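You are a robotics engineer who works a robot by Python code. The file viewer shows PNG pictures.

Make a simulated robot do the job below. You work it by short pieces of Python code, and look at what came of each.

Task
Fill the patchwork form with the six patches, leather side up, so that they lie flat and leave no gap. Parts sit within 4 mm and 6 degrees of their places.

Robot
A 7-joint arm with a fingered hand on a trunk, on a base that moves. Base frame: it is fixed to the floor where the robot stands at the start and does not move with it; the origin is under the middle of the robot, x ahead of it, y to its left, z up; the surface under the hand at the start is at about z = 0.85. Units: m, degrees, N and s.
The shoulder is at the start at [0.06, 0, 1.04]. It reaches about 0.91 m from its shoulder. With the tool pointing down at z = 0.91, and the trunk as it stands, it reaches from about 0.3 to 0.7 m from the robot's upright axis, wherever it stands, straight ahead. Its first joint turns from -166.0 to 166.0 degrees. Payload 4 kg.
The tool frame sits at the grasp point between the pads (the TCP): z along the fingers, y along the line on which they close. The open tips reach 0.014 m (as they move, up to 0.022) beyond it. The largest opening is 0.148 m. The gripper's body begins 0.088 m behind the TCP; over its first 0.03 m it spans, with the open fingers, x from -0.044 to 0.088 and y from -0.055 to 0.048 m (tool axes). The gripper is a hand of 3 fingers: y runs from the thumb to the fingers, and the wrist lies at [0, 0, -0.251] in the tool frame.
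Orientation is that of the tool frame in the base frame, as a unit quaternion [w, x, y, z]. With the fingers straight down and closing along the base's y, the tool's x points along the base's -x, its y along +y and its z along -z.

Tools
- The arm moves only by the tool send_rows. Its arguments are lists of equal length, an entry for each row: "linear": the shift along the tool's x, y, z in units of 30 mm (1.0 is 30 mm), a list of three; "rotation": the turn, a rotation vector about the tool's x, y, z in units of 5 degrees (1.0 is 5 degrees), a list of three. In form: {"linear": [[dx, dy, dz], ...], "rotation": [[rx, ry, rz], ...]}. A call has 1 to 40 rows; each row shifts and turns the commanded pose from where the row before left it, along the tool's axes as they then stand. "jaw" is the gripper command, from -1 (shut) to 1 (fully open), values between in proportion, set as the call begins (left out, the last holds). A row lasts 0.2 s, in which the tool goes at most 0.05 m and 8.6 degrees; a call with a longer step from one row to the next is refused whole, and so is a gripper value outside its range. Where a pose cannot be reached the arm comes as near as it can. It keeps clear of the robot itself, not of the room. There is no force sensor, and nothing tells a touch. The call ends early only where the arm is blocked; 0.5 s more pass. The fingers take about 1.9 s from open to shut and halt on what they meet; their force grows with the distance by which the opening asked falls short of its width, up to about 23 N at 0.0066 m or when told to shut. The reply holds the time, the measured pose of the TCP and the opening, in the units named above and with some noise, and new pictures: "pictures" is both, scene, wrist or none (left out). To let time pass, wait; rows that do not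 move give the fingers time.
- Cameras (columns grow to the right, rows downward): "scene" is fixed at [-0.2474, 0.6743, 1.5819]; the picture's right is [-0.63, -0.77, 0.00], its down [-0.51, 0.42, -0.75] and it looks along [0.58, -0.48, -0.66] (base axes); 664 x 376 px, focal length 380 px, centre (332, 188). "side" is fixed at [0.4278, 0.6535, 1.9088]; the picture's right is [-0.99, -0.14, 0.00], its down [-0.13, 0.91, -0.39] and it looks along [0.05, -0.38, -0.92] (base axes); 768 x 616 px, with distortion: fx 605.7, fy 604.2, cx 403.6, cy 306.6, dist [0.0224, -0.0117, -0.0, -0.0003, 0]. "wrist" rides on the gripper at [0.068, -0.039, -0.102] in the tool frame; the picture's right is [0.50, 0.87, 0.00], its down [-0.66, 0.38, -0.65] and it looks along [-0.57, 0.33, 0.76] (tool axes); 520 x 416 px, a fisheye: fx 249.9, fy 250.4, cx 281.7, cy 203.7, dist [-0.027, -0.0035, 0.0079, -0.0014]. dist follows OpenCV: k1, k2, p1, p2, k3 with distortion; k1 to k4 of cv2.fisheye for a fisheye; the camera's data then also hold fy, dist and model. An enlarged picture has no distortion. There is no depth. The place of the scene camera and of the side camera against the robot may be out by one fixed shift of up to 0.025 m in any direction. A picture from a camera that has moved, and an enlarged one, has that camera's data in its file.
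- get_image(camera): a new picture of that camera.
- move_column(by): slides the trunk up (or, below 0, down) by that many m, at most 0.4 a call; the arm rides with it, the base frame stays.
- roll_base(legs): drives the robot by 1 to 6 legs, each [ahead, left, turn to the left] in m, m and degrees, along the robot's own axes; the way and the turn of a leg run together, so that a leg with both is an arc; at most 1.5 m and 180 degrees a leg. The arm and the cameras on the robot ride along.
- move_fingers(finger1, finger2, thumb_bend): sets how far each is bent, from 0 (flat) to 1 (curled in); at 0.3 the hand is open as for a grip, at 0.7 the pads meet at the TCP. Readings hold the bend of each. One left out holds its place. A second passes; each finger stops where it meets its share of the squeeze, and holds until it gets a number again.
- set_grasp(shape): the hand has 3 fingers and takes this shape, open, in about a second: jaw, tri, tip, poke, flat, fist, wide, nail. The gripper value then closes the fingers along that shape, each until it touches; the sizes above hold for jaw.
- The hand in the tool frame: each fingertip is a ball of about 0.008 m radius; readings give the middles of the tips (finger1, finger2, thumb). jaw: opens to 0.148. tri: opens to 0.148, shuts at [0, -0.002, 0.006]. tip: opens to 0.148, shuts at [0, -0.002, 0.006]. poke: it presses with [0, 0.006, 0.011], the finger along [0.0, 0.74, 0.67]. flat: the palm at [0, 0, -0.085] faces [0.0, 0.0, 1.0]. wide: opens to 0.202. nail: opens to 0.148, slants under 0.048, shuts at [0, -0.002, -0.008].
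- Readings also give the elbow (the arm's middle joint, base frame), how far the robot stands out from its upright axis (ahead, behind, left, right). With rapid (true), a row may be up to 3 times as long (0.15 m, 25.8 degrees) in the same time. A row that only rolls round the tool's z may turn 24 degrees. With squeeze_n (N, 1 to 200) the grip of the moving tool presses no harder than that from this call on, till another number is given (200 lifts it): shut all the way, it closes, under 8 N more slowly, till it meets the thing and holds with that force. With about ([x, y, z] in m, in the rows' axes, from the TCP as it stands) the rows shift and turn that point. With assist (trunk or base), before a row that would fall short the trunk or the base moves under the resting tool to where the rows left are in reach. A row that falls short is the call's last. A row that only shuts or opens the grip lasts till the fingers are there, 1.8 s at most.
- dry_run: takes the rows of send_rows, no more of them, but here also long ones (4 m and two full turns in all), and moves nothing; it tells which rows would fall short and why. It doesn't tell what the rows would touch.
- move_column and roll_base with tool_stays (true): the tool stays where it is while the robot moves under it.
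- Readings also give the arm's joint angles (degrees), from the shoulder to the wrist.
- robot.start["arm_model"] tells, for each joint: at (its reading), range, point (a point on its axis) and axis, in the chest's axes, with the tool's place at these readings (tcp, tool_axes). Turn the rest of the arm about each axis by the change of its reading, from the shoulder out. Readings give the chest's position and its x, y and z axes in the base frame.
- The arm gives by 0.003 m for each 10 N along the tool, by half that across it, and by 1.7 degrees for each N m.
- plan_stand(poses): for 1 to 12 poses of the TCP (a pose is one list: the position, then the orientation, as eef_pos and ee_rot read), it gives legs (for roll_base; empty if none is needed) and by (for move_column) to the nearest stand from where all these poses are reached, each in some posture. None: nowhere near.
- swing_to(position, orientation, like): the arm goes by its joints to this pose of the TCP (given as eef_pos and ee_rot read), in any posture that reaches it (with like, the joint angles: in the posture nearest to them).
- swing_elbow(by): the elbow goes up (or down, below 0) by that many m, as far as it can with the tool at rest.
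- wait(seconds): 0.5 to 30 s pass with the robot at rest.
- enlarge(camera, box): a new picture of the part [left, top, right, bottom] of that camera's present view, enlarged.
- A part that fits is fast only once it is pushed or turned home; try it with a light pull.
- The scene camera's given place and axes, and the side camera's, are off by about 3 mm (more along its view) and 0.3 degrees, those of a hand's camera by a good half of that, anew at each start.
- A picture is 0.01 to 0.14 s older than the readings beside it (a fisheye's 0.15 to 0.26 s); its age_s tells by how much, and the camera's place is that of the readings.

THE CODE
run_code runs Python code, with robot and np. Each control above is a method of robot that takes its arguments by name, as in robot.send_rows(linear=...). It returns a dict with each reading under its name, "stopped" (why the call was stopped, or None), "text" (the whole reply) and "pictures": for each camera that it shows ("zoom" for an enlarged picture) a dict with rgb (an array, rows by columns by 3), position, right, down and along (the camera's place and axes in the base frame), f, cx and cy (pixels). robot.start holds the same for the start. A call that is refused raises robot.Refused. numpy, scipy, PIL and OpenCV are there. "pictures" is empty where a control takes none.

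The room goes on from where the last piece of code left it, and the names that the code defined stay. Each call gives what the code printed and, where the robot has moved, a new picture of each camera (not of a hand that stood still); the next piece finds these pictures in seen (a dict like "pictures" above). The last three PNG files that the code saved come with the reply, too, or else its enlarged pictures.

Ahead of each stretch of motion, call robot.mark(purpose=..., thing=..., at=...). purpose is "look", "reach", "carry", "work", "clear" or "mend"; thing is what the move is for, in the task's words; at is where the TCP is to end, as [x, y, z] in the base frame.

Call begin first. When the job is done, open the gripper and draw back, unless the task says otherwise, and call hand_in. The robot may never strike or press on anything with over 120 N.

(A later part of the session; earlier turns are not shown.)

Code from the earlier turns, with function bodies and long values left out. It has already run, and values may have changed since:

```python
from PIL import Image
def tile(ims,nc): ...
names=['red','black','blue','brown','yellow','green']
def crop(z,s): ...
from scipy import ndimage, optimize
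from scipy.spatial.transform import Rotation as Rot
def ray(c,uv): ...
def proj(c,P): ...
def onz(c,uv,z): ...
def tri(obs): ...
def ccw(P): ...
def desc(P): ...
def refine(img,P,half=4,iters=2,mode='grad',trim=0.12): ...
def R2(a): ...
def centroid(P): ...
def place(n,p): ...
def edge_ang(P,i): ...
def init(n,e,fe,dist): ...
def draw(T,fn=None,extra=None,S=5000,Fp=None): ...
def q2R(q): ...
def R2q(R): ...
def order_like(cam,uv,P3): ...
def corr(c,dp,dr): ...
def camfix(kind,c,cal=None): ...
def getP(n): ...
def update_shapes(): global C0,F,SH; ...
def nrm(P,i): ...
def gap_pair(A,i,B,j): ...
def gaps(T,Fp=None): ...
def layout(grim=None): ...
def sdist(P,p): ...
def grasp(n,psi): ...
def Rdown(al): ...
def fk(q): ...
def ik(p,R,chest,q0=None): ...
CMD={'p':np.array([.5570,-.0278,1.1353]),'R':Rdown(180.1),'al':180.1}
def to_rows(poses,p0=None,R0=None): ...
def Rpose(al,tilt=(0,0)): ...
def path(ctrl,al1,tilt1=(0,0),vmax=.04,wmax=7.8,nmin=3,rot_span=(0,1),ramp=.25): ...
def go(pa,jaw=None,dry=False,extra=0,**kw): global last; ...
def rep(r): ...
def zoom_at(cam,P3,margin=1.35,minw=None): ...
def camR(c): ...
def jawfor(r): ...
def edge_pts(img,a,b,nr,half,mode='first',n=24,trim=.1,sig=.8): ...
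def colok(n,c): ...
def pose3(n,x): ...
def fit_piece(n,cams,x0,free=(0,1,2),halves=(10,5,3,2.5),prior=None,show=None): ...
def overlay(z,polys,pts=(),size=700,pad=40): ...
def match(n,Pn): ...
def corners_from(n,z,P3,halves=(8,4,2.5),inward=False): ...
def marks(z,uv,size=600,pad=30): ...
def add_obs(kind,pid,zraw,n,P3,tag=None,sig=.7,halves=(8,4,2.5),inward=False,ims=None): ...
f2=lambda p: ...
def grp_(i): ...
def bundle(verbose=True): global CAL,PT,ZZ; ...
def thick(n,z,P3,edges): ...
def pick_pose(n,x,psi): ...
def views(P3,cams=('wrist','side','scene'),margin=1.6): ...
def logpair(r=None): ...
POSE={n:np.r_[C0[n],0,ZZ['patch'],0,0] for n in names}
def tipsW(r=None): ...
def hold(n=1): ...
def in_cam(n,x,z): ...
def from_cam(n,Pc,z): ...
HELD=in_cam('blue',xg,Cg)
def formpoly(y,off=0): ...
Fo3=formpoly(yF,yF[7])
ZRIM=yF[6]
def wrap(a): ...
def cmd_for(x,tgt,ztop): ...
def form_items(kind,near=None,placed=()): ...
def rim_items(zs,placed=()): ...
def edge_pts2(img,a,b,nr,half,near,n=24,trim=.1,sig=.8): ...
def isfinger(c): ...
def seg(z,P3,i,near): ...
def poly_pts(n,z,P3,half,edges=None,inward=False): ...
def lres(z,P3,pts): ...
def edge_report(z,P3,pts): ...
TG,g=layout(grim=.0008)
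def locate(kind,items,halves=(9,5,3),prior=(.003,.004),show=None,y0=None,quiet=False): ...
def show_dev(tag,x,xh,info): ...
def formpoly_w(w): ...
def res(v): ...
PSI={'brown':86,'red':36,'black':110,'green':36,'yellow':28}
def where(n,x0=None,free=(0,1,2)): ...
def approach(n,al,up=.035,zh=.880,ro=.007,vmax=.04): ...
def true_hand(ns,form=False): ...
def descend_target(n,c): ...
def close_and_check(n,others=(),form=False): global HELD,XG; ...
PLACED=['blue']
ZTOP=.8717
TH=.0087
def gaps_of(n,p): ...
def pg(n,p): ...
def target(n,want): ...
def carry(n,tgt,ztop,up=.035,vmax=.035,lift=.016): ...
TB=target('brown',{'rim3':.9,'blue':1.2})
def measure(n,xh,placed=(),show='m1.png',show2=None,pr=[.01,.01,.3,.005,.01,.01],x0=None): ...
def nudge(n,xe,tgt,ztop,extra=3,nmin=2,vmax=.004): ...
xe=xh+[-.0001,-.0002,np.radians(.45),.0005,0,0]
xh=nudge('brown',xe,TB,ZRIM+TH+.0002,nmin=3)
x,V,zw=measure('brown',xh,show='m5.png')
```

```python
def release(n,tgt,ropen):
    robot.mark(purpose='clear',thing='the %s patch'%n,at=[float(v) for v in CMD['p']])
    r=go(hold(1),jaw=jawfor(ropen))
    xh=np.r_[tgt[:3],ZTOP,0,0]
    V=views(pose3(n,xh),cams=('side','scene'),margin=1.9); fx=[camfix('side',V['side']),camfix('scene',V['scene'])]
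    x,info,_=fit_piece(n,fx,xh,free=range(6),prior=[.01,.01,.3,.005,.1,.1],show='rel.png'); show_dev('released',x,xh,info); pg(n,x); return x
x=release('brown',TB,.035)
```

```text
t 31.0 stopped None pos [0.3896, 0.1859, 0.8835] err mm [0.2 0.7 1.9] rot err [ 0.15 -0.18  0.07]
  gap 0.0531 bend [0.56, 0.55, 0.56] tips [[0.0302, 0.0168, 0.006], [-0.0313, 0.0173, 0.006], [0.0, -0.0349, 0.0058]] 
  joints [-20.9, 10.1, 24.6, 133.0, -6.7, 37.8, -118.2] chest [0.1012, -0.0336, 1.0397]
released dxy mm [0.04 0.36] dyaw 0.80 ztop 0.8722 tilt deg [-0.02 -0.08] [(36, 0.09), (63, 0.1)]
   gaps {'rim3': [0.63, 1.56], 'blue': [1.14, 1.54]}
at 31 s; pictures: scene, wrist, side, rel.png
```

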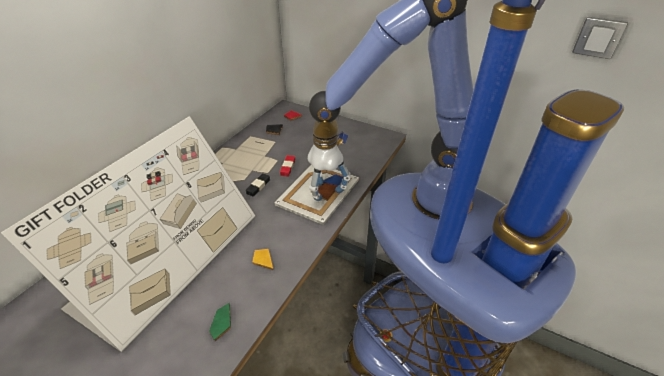

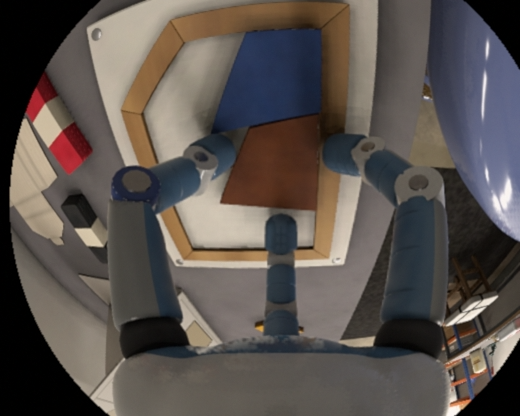

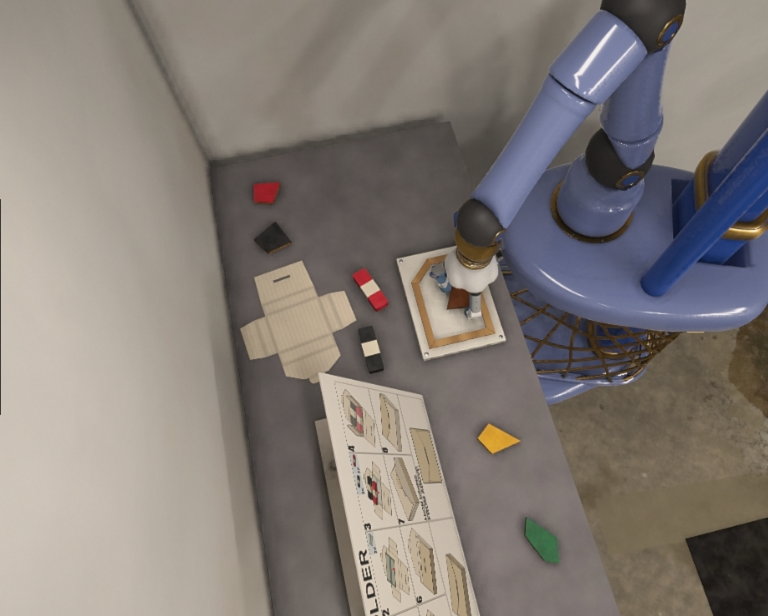

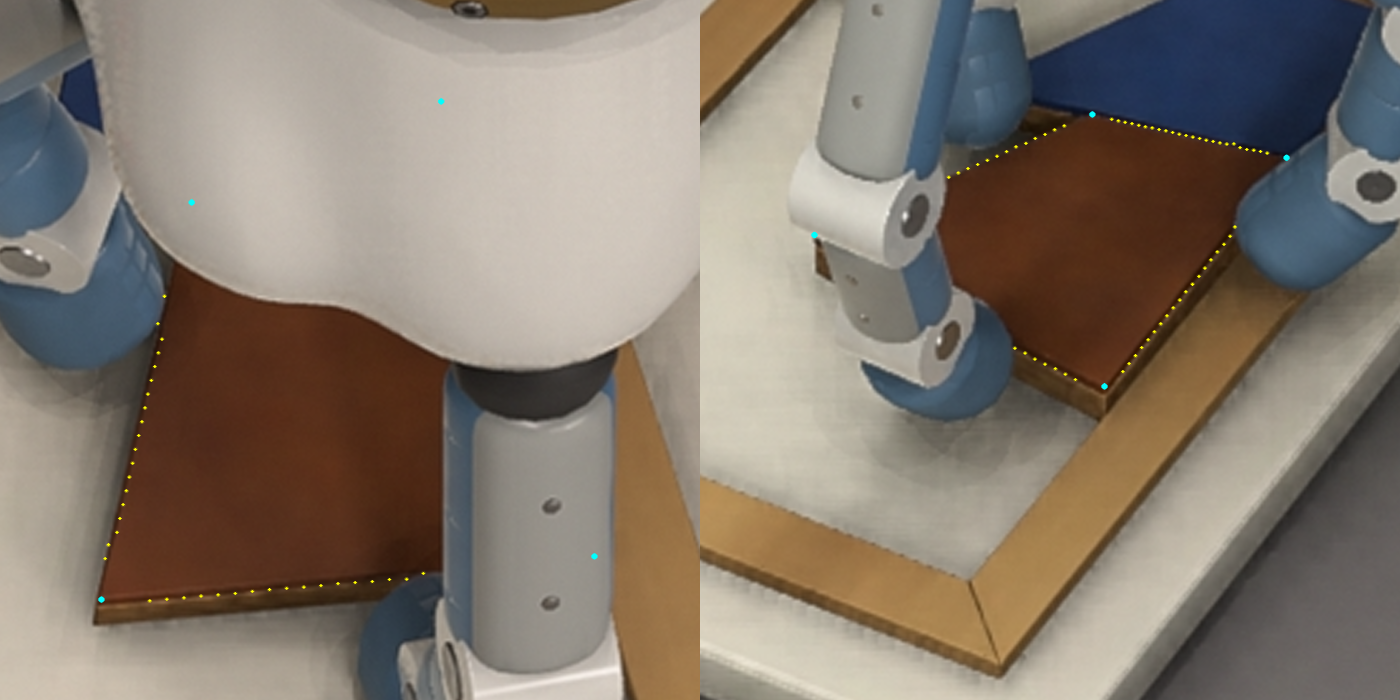

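```python
POSE['brown']=np.r_[x[:3],.872,0,0]; PLACED=['blue','brown']
PSI['red']=36.5
pa,jw=approach('red',186.5,up=.04,zh=.881)
lin,rot=to_rows(pa[0]); print(robot.dry_run(linear=lin,rotation=rot)['text'])
print([np.round(q[0],3).tolist() for q in pa[0]])
```

```text
red [0.8121 0.0108] 186.5 0.030575878387892174
rows 17 first [[0.0, -0.0, 4.6], [1.9, -0.8, 18.0], [16.6, -6.8, 33.5], [44.9, -18.5, 42.2]]
every row is in reach
fingertips at the last pose, as now bent (base frame): [[0.781, 0.024, 0.875], [0.84, 0.031, 0.875], [0.816, -0.024, 0.875]]
[[0.389, 0.185, 0.886], [0.391, 0.184, 0.9], [0.406, 0.178, 0.915], [0.434, 0.167, 0.924], [0.47, 0.152, 0.928], [0.505, 0.137, 0.931], [0.541, 0.123, 0.931], [0.577, 0.108, 0.931], [0.613, 0.093, 0.929], [0.648, 0.078, 0.927], [0.684, 0.064, 0.923], [0.72, 0.049, 0.919], [0.755, 0.034, 0.912], [0.783, 0.023, 0.904], [0.802, 0.015, 0.895], [0.811, 0.011, 0.885], [0.812, 0.011, 0.881]]
at 31 s; pictures: scene, wrist, side
```

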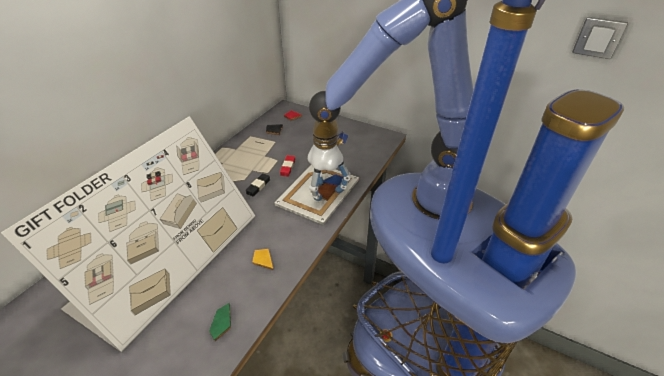

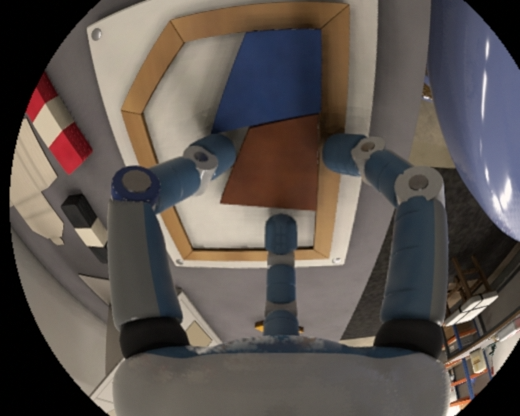

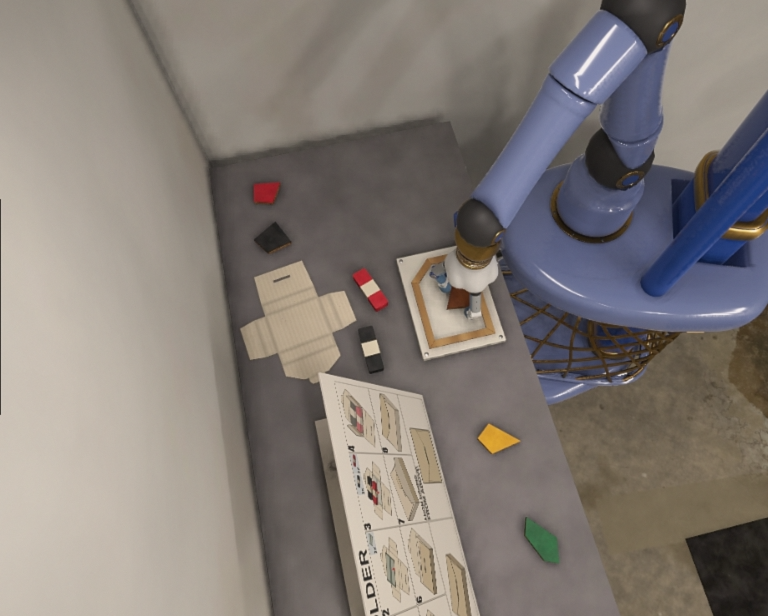

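```python
r=go(pa,extra=3); logpair()
for n in('blue','brown'): POSE[n]=where(n,free=range(4))
pg('brown',POSE['brown']); pg('blue',POSE['blue'])
POSE['red']=where('red'); POSE['black']=where('black')
c=true_hand(['red','black'])
pt=descend_target('red',c); print(pt)
```

```text
t 35.1 stopped None pos [0.8134, 0.011, 0.8819] err mm [1.3 0.2 0.9] rot err [ 0.34  0.02 -0.08]
  gap 0.0533 bend [0.56, 0.55, 0.56] tips [[0.0302, 0.0168, 0.006], [-0.0295, 0.0185, 0.0059], [0.0, -0.0349, 0.0058]] 
  joints [-3.8, 68.9, 0.2, 26.7, 0.0, 84.5, -92.5] chest [0.1014, -0.0337, 1.0392]
cam in tool [ 0.0679 -0.0398 -0.101 ] cam in cmd [ 0.0667 -0.0403 -0.1016]
blue dxy mm [-0.07  0.07] dyaw 0.16 ztop 0.8718 tilt deg [0. 0.] [(84, 0.24), (96, 0.12)]
brown dxy mm [ 0.25 -0.09] dyaw 0.22 ztop 0.8718 tilt deg [0. 0.] [(91, 0.3), (96, 0.1)]
   gaps {'rim3': [0.71, 1.89], 'blue': [0.79, 1.22]}
   gaps {'rim3': [0.57, 0.6], 'rim4': [0.51, 0.59], 'brown': [0.79, 1.22]}
red dxy mm [ 0.01 -0.14] dyaw -0.08 ztop 0.8598 tilt deg [0. 0.] [(73, 0.14), (72, 0.26)]
black dxy mm [0.09 0.01] dyaw -0.04 ztop 0.8598 tilt deg [0. 0.] [(96, 0.09), (96, 0.2)]
wrist cam shift (base) mm [-0.9  -1.4   0.99] rot deg [ 0.03 -0.07 -0.06] [('red', 96, 0.05), ('black', 33, 0.07)]
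true cam in cmd frame [ 0.0694 -0.0416 -0.1038]
needed move mm [ -0.2   2.8 -14.3]
[0.8118 0.0136 0.8667]
at 35 s; pictures: scene, wrist, side, 325_zoom.png, 327_zoom.png, 329_zoom.png
```

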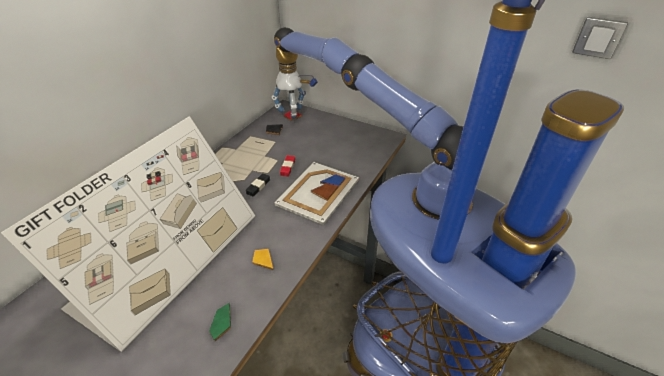

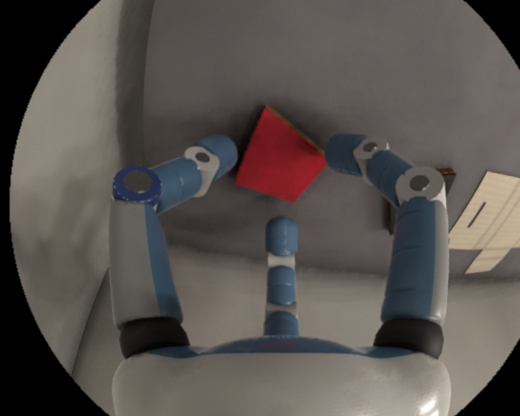

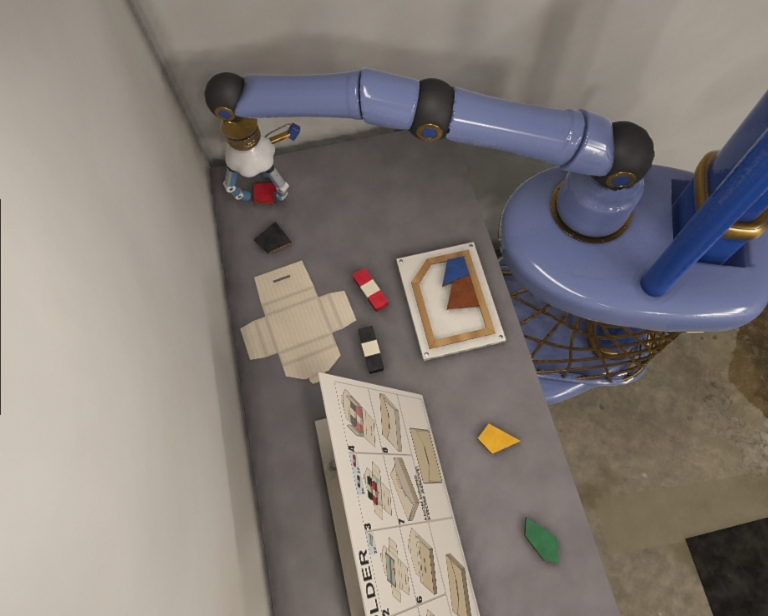

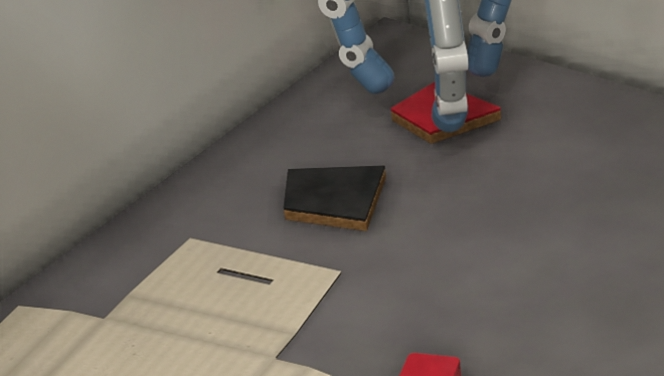

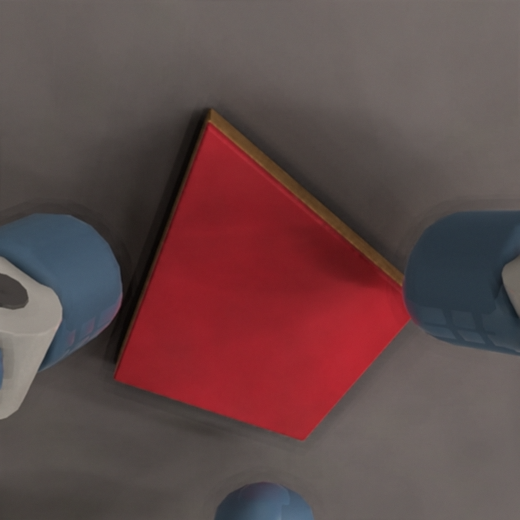

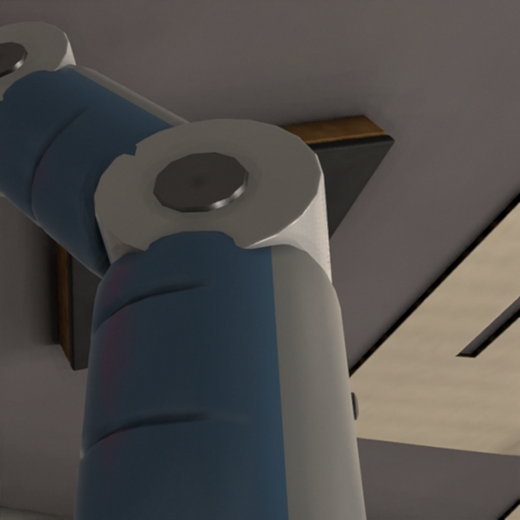

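```python
r=go(path([np.r_[pt[:2],CMD['p'][2]-.002],pt],CMD['al'],vmax=.006),jaw=jawfor(.0372))
r=close_and_check('red',others=['black'])
```

```text
t 36.2 stopped None pos [0.8118, 0.0142, 0.8664] err mm [-0.   0.6 -0.3] rot err [ 0.34  0.02 -0.08]
  gap 0.0575 bend [0.54, 0.54, 0.54] tips [[0.0322, 0.0186, 0.0058], [-0.0323, 0.0186, 0.0063], [-0.0003, -0.0372, 0.0062]] 
  joints [-4.1, 69.0, 0.3, 29.0, -0.1, 82.0, -92.2] chest [0.1014, -0.0337, 1.0392]
t 37.3 stopped None pos [0.8118, 0.0142, 0.8665] err mm [-0.   0.6 -0.2] rot err [ 0.34  0.02 -0.08]
  gap 0.0437 bend [0.58, 0.58, 0.58] tips [[0.0264, 0.0156, 0.0061], [-0.0262, 0.0155, 0.0059], [0.0004, -0.0293, 0.0061]] 
  joints [-4.1, 69.0, 0.3, 29.1, -0.1, 82.0, -92.2] chest [0.1014, -0.0337, 1.0392]
cam in tool [ 0.0663 -0.0381 -0.1026] cam in cmd [ 0.0664 -0.0381 -0.1021]
gripped dxy mm [-0.63  2.37] dyaw 0.11 ztop 0.8598 tilt deg [0. 0.] [(64, 0.17), (64, 0.27)]
wrist cam shift (base) mm [-1.31 -2.35  0.89] rot deg [-0.06 -0.04 -0.23] [('red', 91, 0.42), ('black', 38, 0.23)]
cam z 0.9708976333213027
at 37 s; pictures: scene, wrist, side, grip.png
```

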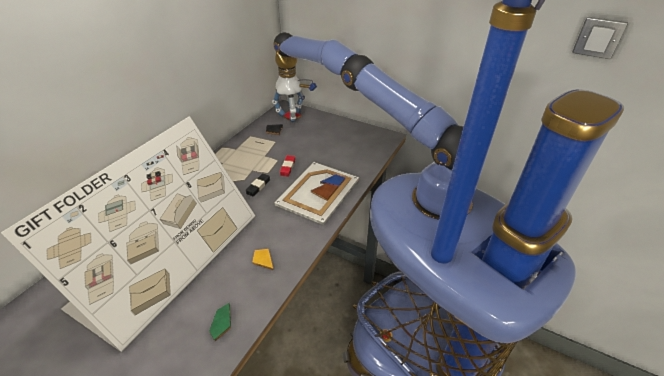

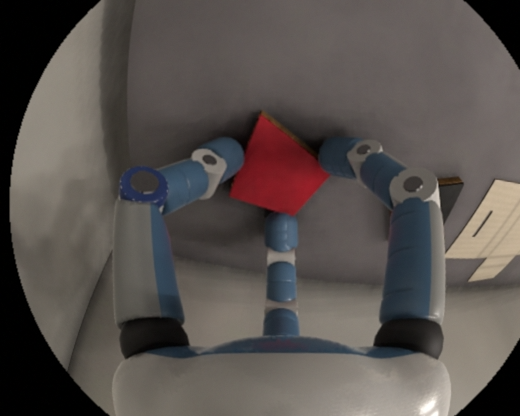

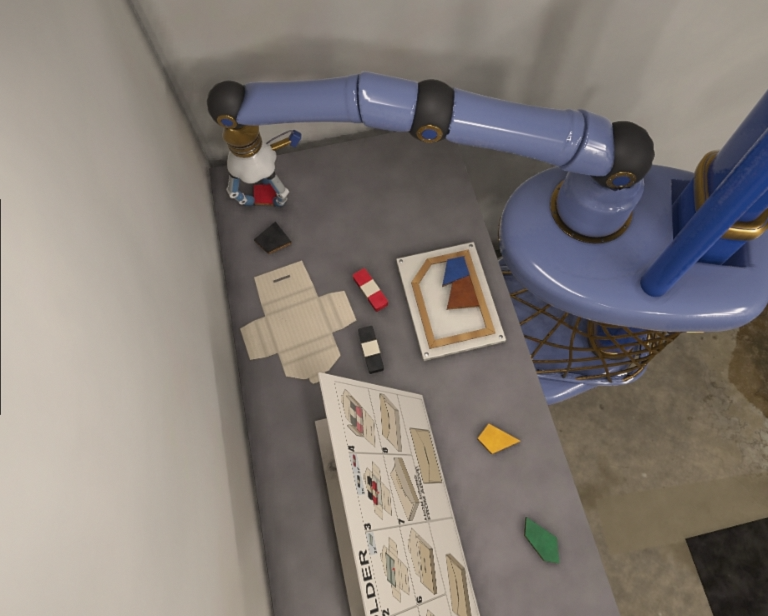

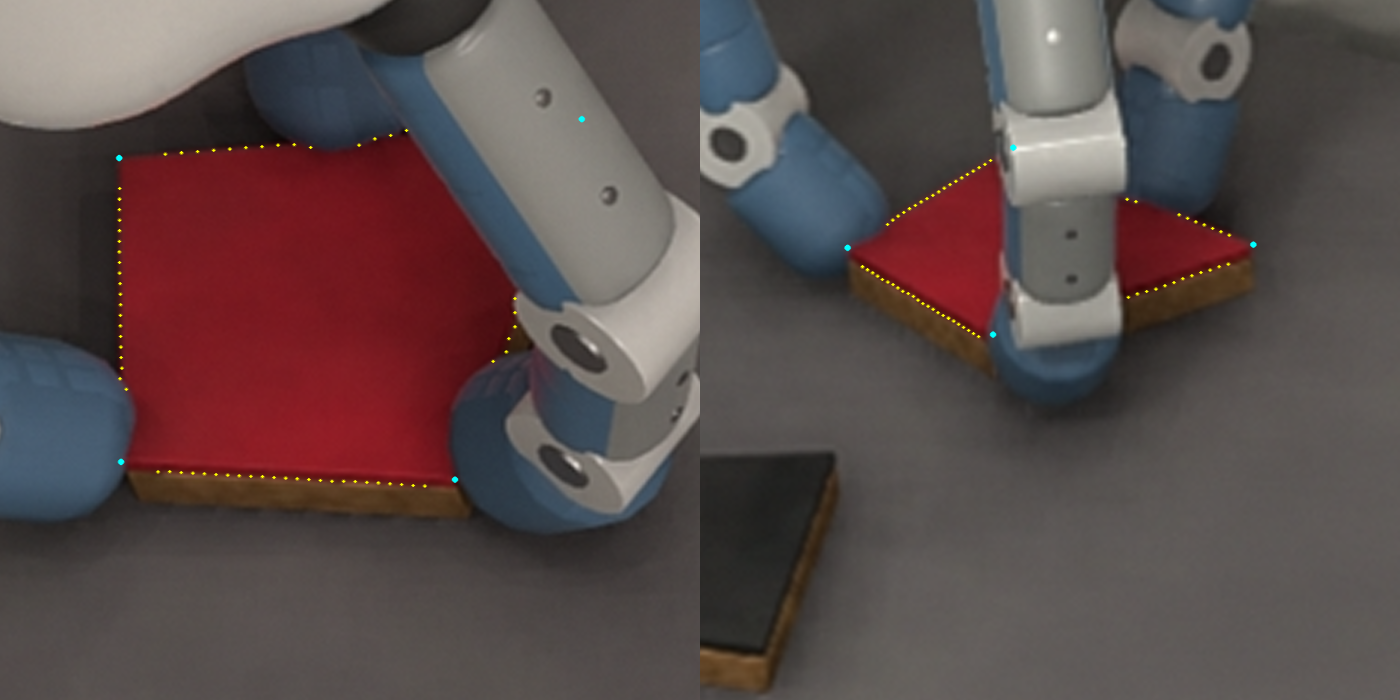

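```python
CAMT=np.array([.068,-.039,-.1035])
o_place=zw['position']-(np.array([.3894,.1852,.8816])+Rdown(258.73)@CAMT); print('o_place',o_place*1000)
def hand_offset(n):
    # where the TCP truly is, from the held patch's pose in the camera and in the room
    P=pose3(n,XG); Rr,_=Rot.align_vectors(P-P.mean(0),HELD-HELD.mean(0)); pos=P.mean(0)-Rr.apply(HELD.mean(0)); return pos-(CMD['p']+CMD['R']@CAMT)
o_pick=hand_offset('red'); print('o_pick',o_pick*1000)
def rest_layout(grim=None):
    rest=[n for n in names if n not in PLACED]
    def res(x):
        T={n:POSE[n][:3] for n in PLACED}; T.update({n:x[3*i:3*i+3] for i,n in enumerate(rest)})
        return np.concatenate([(v-(x[-1] if not k[1].startswith('rim') or grim is None else grim))*1000 for k,v in gaps(T).items() if k[0] in rest or k[1] in rest])
    s=optimize.least_squares(res,np.r_[np.concatenate([TG[n] for n in rest]),.001],x_scale=1e-3)
    T={n:POSE[n][:3] for n in PLACED}; T.update({n:s.x[3*i:3*i+3] for i,n in enumerate(rest)})
    print({k:np.round(v*1000,1).tolist() for k,v in gaps(T).items()}); return T
TR=rest_layout(.0009)
TRed=target('red',{'rim2':1.1,'rim3':.9})
def carry(n,tgt,ztop,up=.035,vmax=.035,dal=0):
    op=hand_offset(n); da=wrap(np.degrees(tgt[2]-XG[2]))+dal
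    pt=np.r_[tgt[:2]-R2(np.radians(da))@(XG[:2]-CMD['p'][:2]-op[:2])-o_place[:2],CMD['p'][2]+ztop-XG[3]+np.clip(op[2]-o_place[2],-.001,.001)]; al=CMD['al']+da; print(pt,al)
    robot.mark(purpose='carry',thing='the %s patch'%n,at=[float(pt[0]),float(pt[1]),float(pt[2]-.004)])
    p0=CMD['p'].copy(); R0=CMD['R']
    first=[(p0+[0,0,h],R0) for h in(.004,.011)]
    CMD['p']=p0+[0,0,.011]
    pa=path([p0+[0,0,.011+up],p0+[0,0,.011+up*1.2]+.15*(pt-p0),pt+[0,0,up*1.5],pt],al,vmax=vmax,rot_span=(0,.92),ramp=.18); CMD['p']=p0
    poses=first+pa[0]; print('rows',len(poses),[np.round(q[0],3).tolist() for q in poses])
    lin,rot=to_rows(poses); print(robot.dry_run(linear=lin,rotation=rot)['text'])
    return poses,pa[1],pa[2]
pa=carry('red',TRed,ZTOP+TH+.0025)
```

```text
o_place [ 2.8968 -1.696   0.4561]
o_pick [-1.4906 -1.4001  0.7317]
{('blue', 'rim3'): [0.6, 0.6], ('blue', 'rim4'): [0.5, 0.6], ('brown', 'rim3'): [0.7, 1.9], ('red', 'rim2'): [1.0, 1.2], ('red', 'rim3'): [0.6, 0.9], ('black', 'rim1'): [0.7, 0.9], ('black', 'rim2'): [0.8, 0.9], ('yellow', 'rim1'): [0.6, 0.9], ('green', 'rim0'): [1.0, 0.9], ('green', 'rim1'): [1.2, 1.0], ('green', 'rim4'): [1.0, 0.9], ('black', 'red'): [1.6, 1.5], ('black', 'yellow'): [1.8, 1.5], ('black', 'brown'): [1.8, 1.5], ('red', 'brown'): [2.2, 1.6], ('yellow', 'brown'): [1.8, 1.2], ('yellow', 'green'): [1.5, 1.8], ('yellow', 'blue'): [1.5, 1.7], ('brown', 'blue'): [0.8, 1.2], ('green', 'blue'): [1.9, 1.9]}
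   gaps {'rim2': [1.11, 1.09], 'rim3': [0.89, 0.91], 'brown': [2.27, 1.56]}
[0.3737 0.2312 0.8901] 14.63832174150113
rows 32 [[0.812, 0.014, 0.871], [0.812, 0.014, 0.878], [0.812, 0.014, 0.88], [0.81, 0.014, 0.885], [0.805, 0.017, 0.892], [0.794, 0.022, 0.899], [0.78, 0.03, 0.904], [0.762, 0.039, 0.908], [0.743, 0.048, 0.912], [0.725, 0.057, 0.914], [0.706, 0.066, 0.916], [0.688, 0.075, 0.918], [0.669, 0.084, 0.919], [0.651, 0.094, 0.92], [0.632, 0.103, 0.921], [0.613, 0.112, 0.922], [0.595, 0.121, 0.923], [0.576, 0.131, 0.923], [0.558, 0.14, 0.923], [0.539, 0.149, 0.923], [0.52, 0.158, 0.922], [0.502, 0.168, 0.922], [0.483, 0.177, 0.921], [0.465, 0.186, 0.919], [0.446, 0.195, 0.918], [0.428, 0.204, 0.915], [0.41, 0.213, 0.912], [0.395, 0.221, 0.907], [0.383, 0.226, 0.903], [0.376, 0.23, 0.897], [0.374, 0.231, 0.892], [0.374, 0.231, 0.89]]
every row is in reach
fingertips at the last pose, as now bent (base frame): [[0.403, 0.223, 0.884], [0.353, 0.21, 0.884], [0.367, 0.26, 0.884]]
at 37 s; pictures: scene, wrist, side
```

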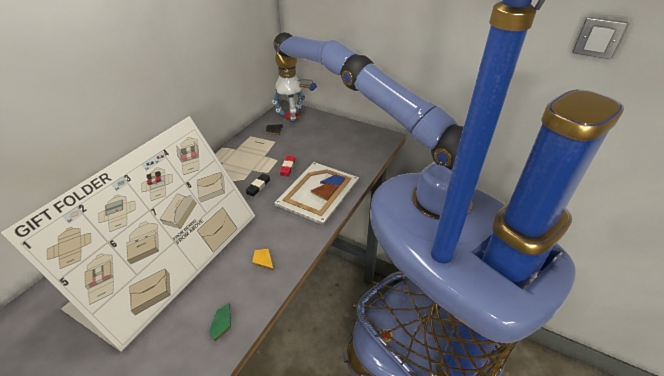

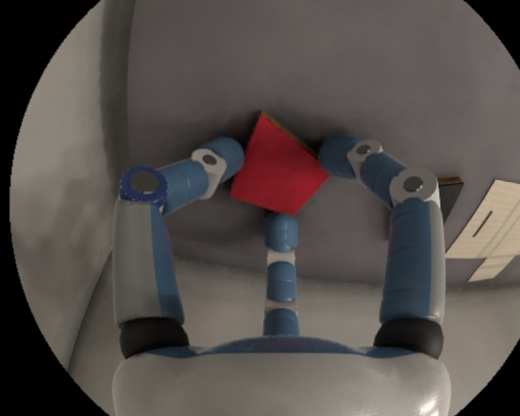

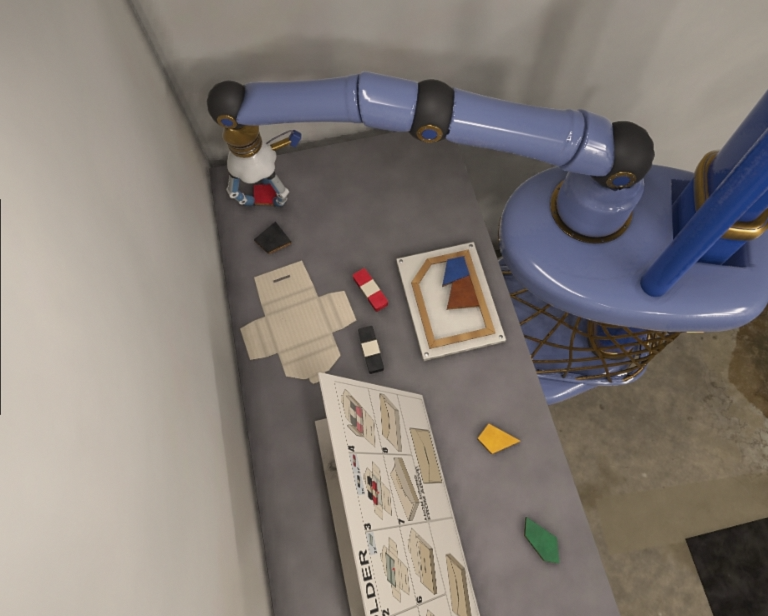

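```python
r=go(pa,extra=3); logpair()
xh=np.r_[TRed,ZTOP+TH+.0025,0,0]
x,V,zw=measure('red',xh,show='m6.png')
```

```text
t 44.3 stopped None pos [0.3737, 0.2309, 0.8907] err mm [-0.  -0.3  0.6] rot err [ 0.01 -0.11  0.07]
  gap 0.0451 bend [0.58, 0.58, 0.58] tips [[0.0263, 0.0155, 0.0065], [-0.0262, 0.0155, 0.0059], [-0.0005, -0.0285, 0.005]] 
  joints [-76.9, 12.6, -27.9, 128.1, 8.8, 41.0, 118.2] chest [0.1012, -0.0336, 1.0395]
cam in tool [ 0.0677 -0.039  -0.1028] cam in cmd [ 0.0674 -0.0389 -0.1035]
wrist cam shift (base) mm [ 1.86 -1.08 -0.24] rot deg [ 0.13  0.21 -0.01] [('F', 48, 0.25), ('F', 61, 0.18), ('F', 80, 0.27), ('F', 111, 0.2), ('F', 54, 0.46), ('F', 56, 0.31)]
rigid dxy mm [0.29 0.83] dyaw 0.38 ztop 0.8833 tilt deg [0.25 0.05] 
wrist dxy mm [ 0.58 -0.23] dyaw -0.64 ztop 0.8837 tilt deg [0.7  0.89] [(82, 0.11)]
fixed dxy mm [0.05 0.34] dyaw -1.11 ztop 0.8841 tilt deg [0.65 1.27] [(30, 0.44), (59, 0.13)]
all   dxy mm [ 0.48 -0.19] dyaw -0.72 ztop 0.8836 tilt deg [0.33 1.09] [(82, 0.2), (30, 0.93), (59, 0.4)]
     {'e0': (24, -0.07), 'e1n': (20, 0.01), 'e2n': (17, 0.08), 'e3': (21, 0.01)}
     {'e1n': (20, 0.48), 'e2n': (10, -0.25)}
     {'e0': (22, 0.21), 'e1': (9, -0.05), 'e2n': (8, -0.17), 'e3n': (20, 0.17)}
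   gaps {'rim2': [1.84, 1.15], 'rim3': [1.53, 1.04], 'brown': [2.23, 1.04]}
at 44 s; pictures: scene, wrist, side, m6.png
```

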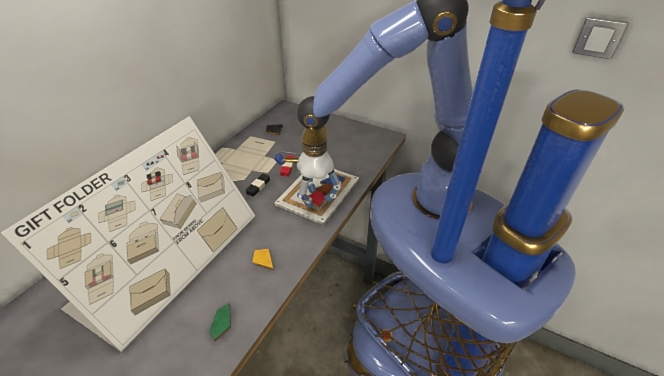

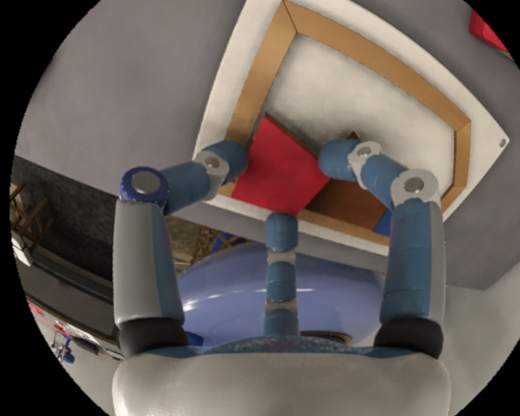

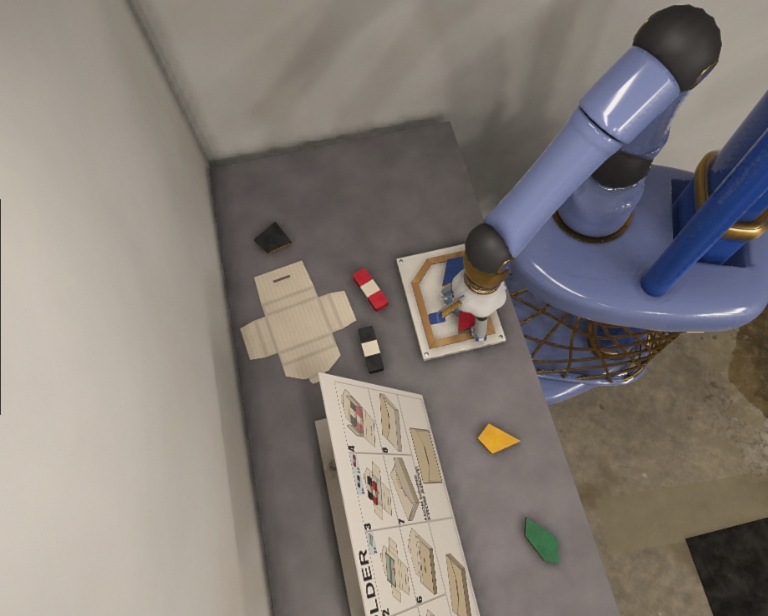

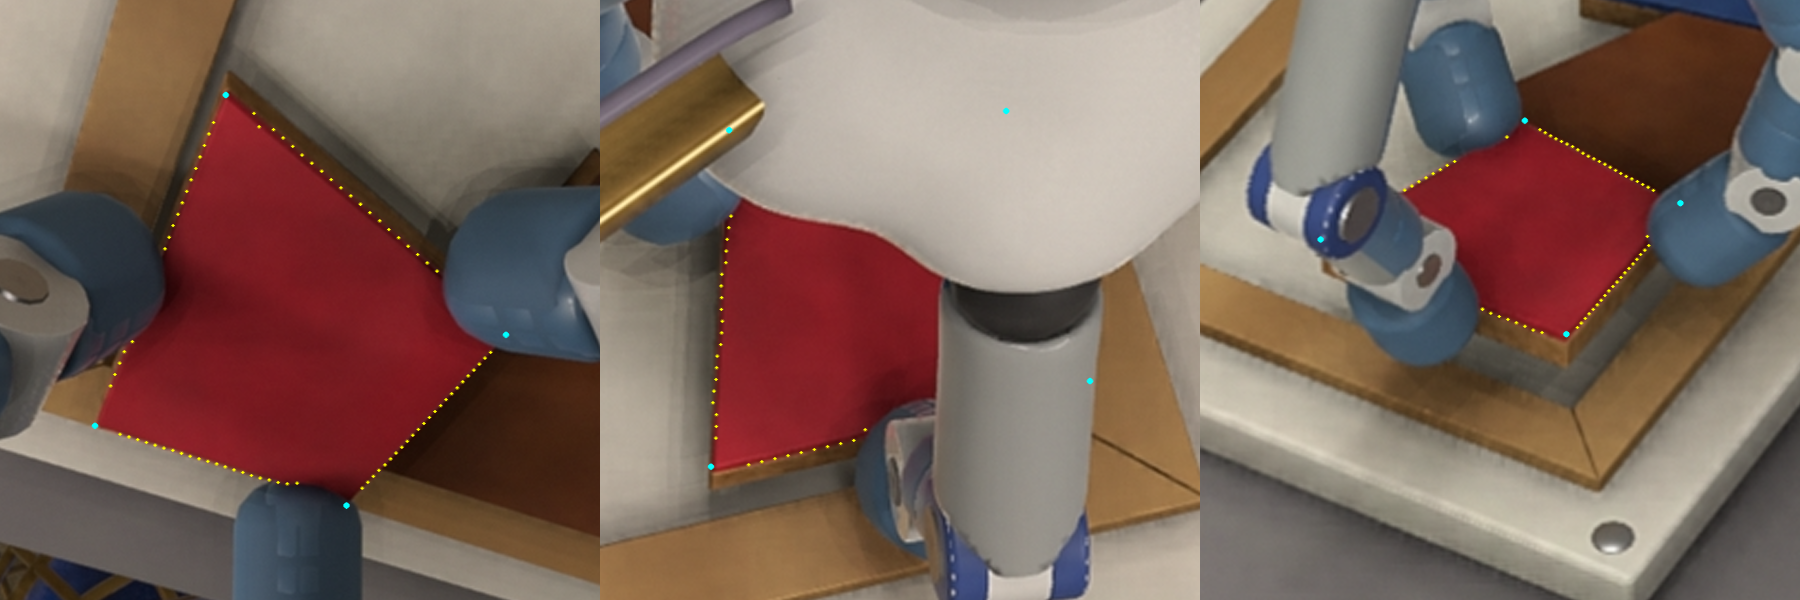

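```python
xe=xh+[.00035,0.,np.radians(-1.0),.0008,0,0]
xh=nudge('red',xe,TRed,.8765,nmin=3)
x,V,zw=measure('red',xh,show='m7.png')
```

```text
move mm [-0.34 -0.05 -7.2 ] yaw 1.0
t 45.6 stopped None pos [0.3746, 0.2308, 0.8838] err mm [ 1.2 -0.3  0.9] rot err [ 0.02 -0.11 -0.24]
  gap 0.0443 bend [0.58, 0.58, 0.58] tips [[0.0263, 0.0155, 0.0065], [-0.0253, 0.0156, 0.0058], [-0.0005, -0.0285, 0.005]] 
  joints [-76.4, 13.6, -27.4, 128.4, 9.6, 39.8, 116.8] chest [0.1012, -0.0336, 1.0395]
wrist cam shift (base) mm [-0.34 -1.81  1.34] rot deg [ 0.22 -0.2  -0.  ] [('F', 43, 0.32), ('F', 70, 0.14), ('F', 77, 0.54), ('F', 117, 0.15), ('F', 52, 0.25), ('F', 51, 0.54)]
rigid dxy mm [-0.81  1.31] dyaw 1.15 ztop 0.8761 tilt deg [ 0.32 -0.36] 
wrist dxy mm [-0.45  0.33] dyaw 1.11 ztop 0.8761 tilt deg [0.27 0.18] [(82, 0.13)]
fixed dxy mm [-0.13  1.05] dyaw 0.38 ztop 0.8770 tilt deg [0.52 1.32] [(30, 0.24), (58, 0.11)]
all   dxy mm [-0.11  0.64] dyaw 1.01 ztop 0.8767 tilt deg [0.96 0.17] [(81, 0.17), (30, 0.5), (59, 0.35)]
     {'e0': (23, -0.02), 'e1n': (20, 0.1), 'e2n': (17, 0.07), 'e3': (21, 0.03)}
     {'e1n': (20, -0.09), 'e2n': (10, -0.15)}
     {'e0': (22, 0.1), 'e1': (8, 0.15), 'e2n': (9, -0.1), 'e3n': (20, 0.55)}
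   gaps {'rim2': [-0.04, 0.88], 'rim3': [0.65, 1.4], 'brown': [2.56, 2.52]}
at 46 s; pictures: scene, wrist, side, m7.png
```

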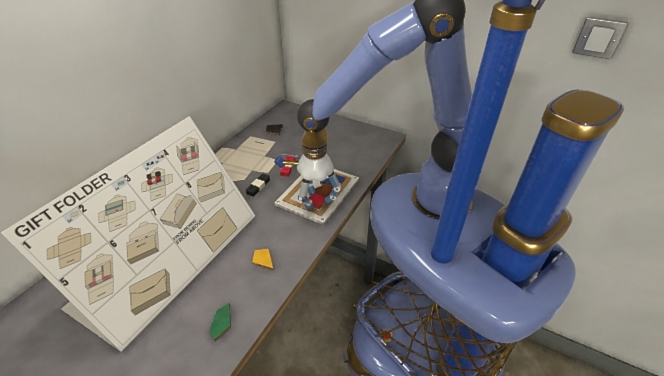

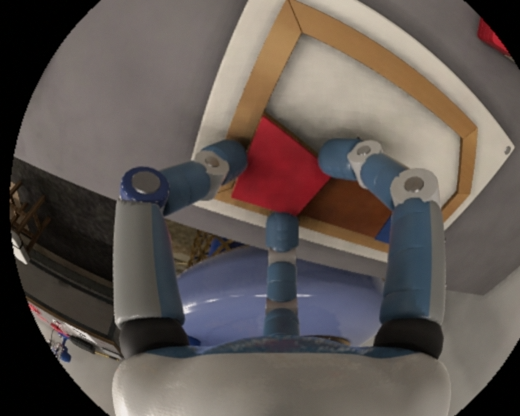

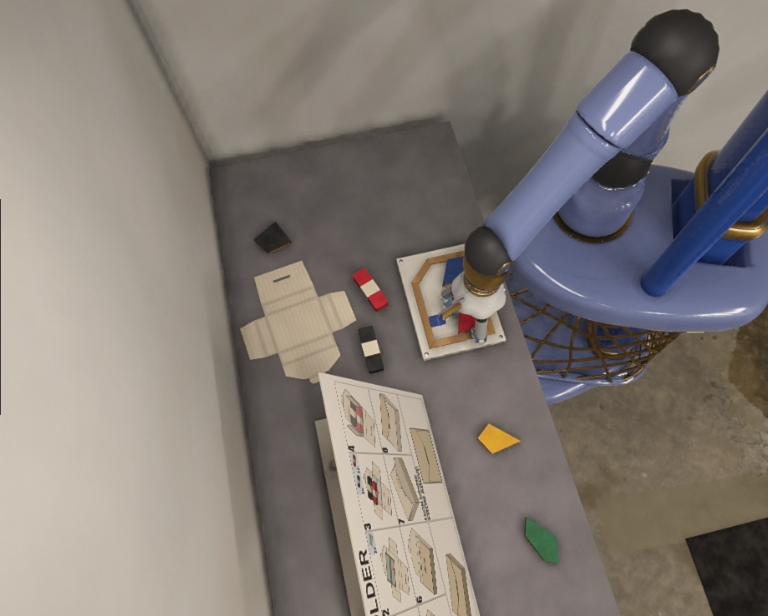

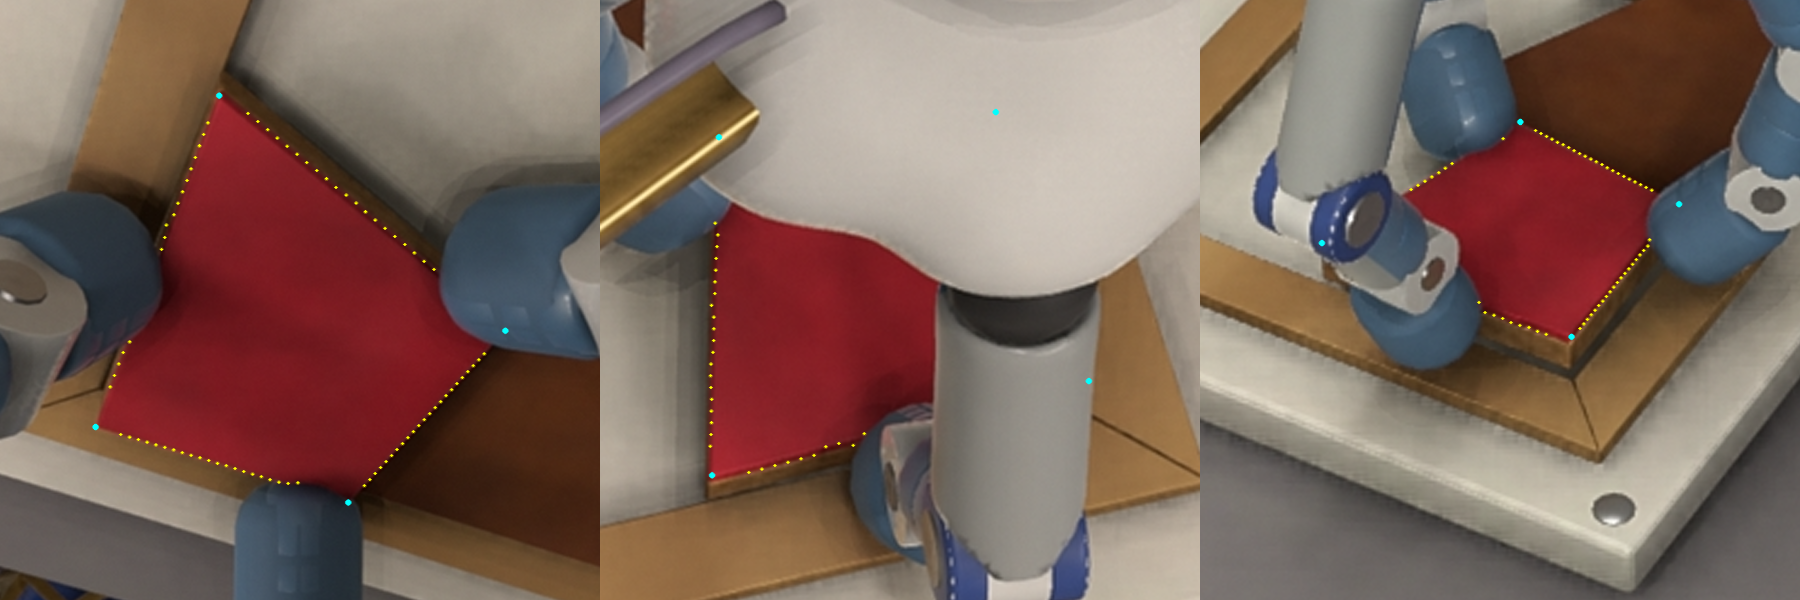

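```python
xe=xh+[-.0002,.0008,np.radians(1.0),.0003,0,0]
xh=nudge('red',xe,TRed,.8762,nmin=2)
x,V,zw=measure('red',xh,show='m8.png')
```

```text
move mm [ 0.17 -0.75 -0.6 ] yaw -1.0
t 46.8 stopped None pos [0.3739, 0.2301, 0.8825] err mm [ 0.3 -0.3  0.2] rot err [-0.1  -0.13  0.07]
  gap 0.044 bend [0.58, 0.58, 0.58] tips [[0.0263, 0.0155, 0.0065], [-0.0253, 0.0156, 0.0058], [-0.0005, -0.0285, 0.005]] 
  joints [-76.4, 13.6, -27.5, 128.6, 9.7, 39.6, 117.4] chest [0.1012, -0.0336, 1.0395]
wrist cam shift (base) mm [-0.47 -2.61  1.44] rot deg [ 0.21 -0.32 -0.13] [('F', 43, 0.36), ('F', 71, 0.13), ('F', 79, 0.59), ('F', 116, 0.19), ('F', 54, 0.33), ('F', 52, 0.59)]
rigid dxy mm [-0.69  0.33] dyaw 0.29 ztop 0.8756 tilt deg [ 0.38 -0.39] 
wrist dxy mm [-0.49 -0.66] dyaw -0.01 ztop 0.8754 tilt deg [0.39 0.69] [(82, 0.14)]
fixed dxy mm [-0.24  0.07] dyaw -0.66 ztop 0.8760 tilt deg [0.72 1.97] [(30, 0.26), (58, 0.1)]
all   dxy mm [-0.27 -0.47] dyaw -0.12 ztop 0.8758 tilt deg [0.99 0.71] [(81, 0.16), (30, 0.56), (60, 0.71)]
     {'e0': (23, -0.04), 'e1n': (20, 0.1), 'e2n': (17, 0.04), 'e3': (21, 0.02)}
     {'e1n': (20, -0.08), 'e2n': (10, -0.3)}
     {'e0': (22, 0.28), 'e1': (9, 0.14), 'e2n': (9, -0.13), 'e3n': (20, 0.59)}
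   gaps {'rim2': [1.51, 1.37], 'rim3': [0.51, 0.45], 'brown': [1.92, 1.13]}
at 47 s; pictures: scene, wrist, side, m8.png
```

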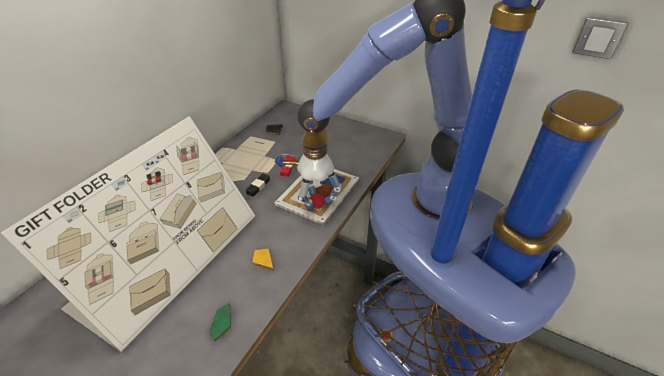

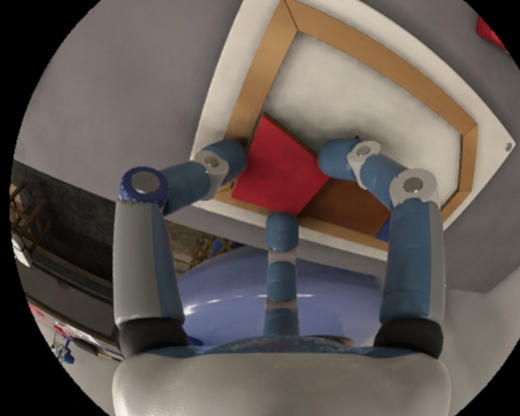

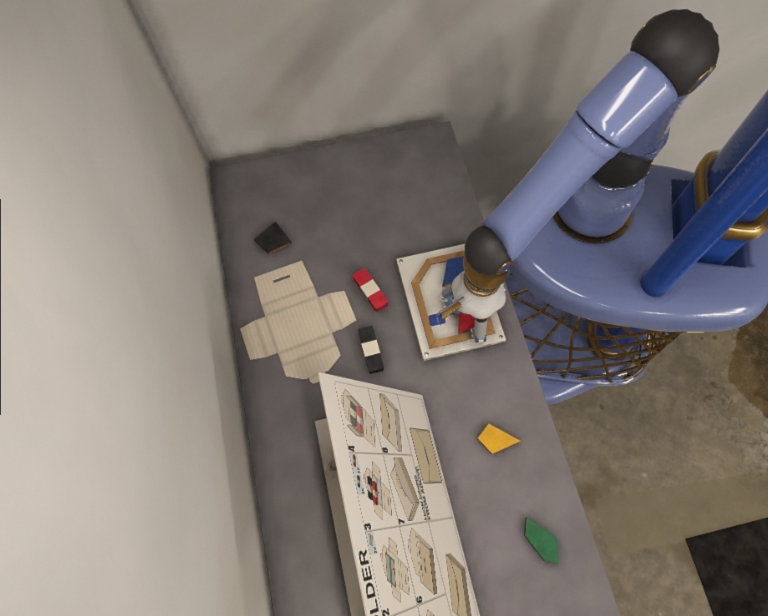

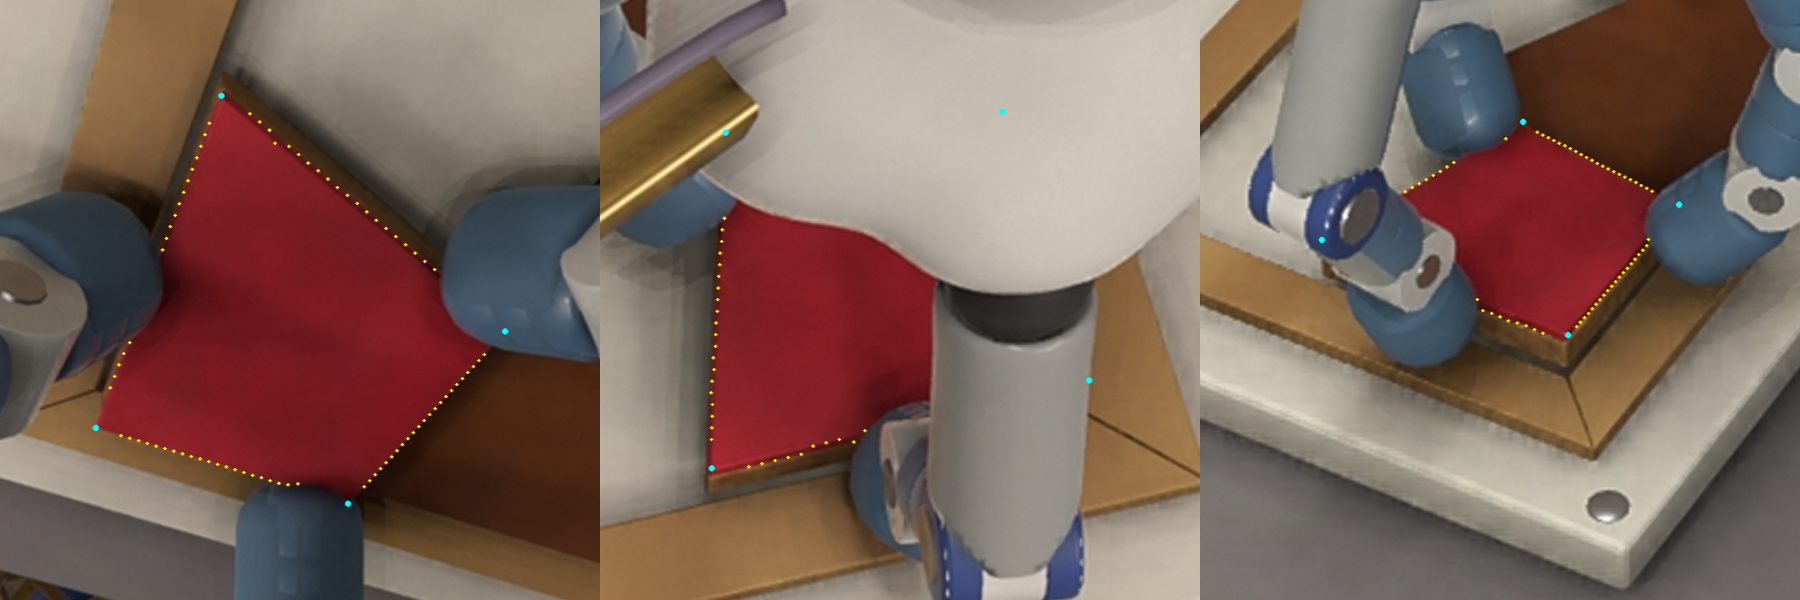

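```python
zw_red=zw; cmd_red=(CMD['p'].copy(),CMD['R'].copy())
x=release('red',TRed,.034)
```

```text
t 47.8 stopped None pos [0.3739, 0.2302, 0.8824] err mm [ 0.3 -0.2  0.1] rot err [-0.1  -0.13  0.07]
  gap 0.0497 bend [0.56, 0.56, 0.56] tips [[0.0298, 0.0173, 0.0065], [-0.0289, 0.0173, 0.0065], [-0.0003, -0.033, 0.0063]] 
  joints [-76.4, 13.6, -27.5, 128.6, 9.7, 39.6, 117.4] chest [0.1012, -0.0336, 1.0395]
released dxy mm [-0.15 -0.6 ] dyaw -0.09 ztop 0.8721 tilt deg [0.05 0.3 ] [(37, 0.32), (73, 0.13)]
   gaps {'rim2': [1.66, 1.56], 'rim3': [0.56, 0.52], 'brown': [1.75, 0.98]}
at 48 s; pictures: scene, wrist, side, rel.png
```

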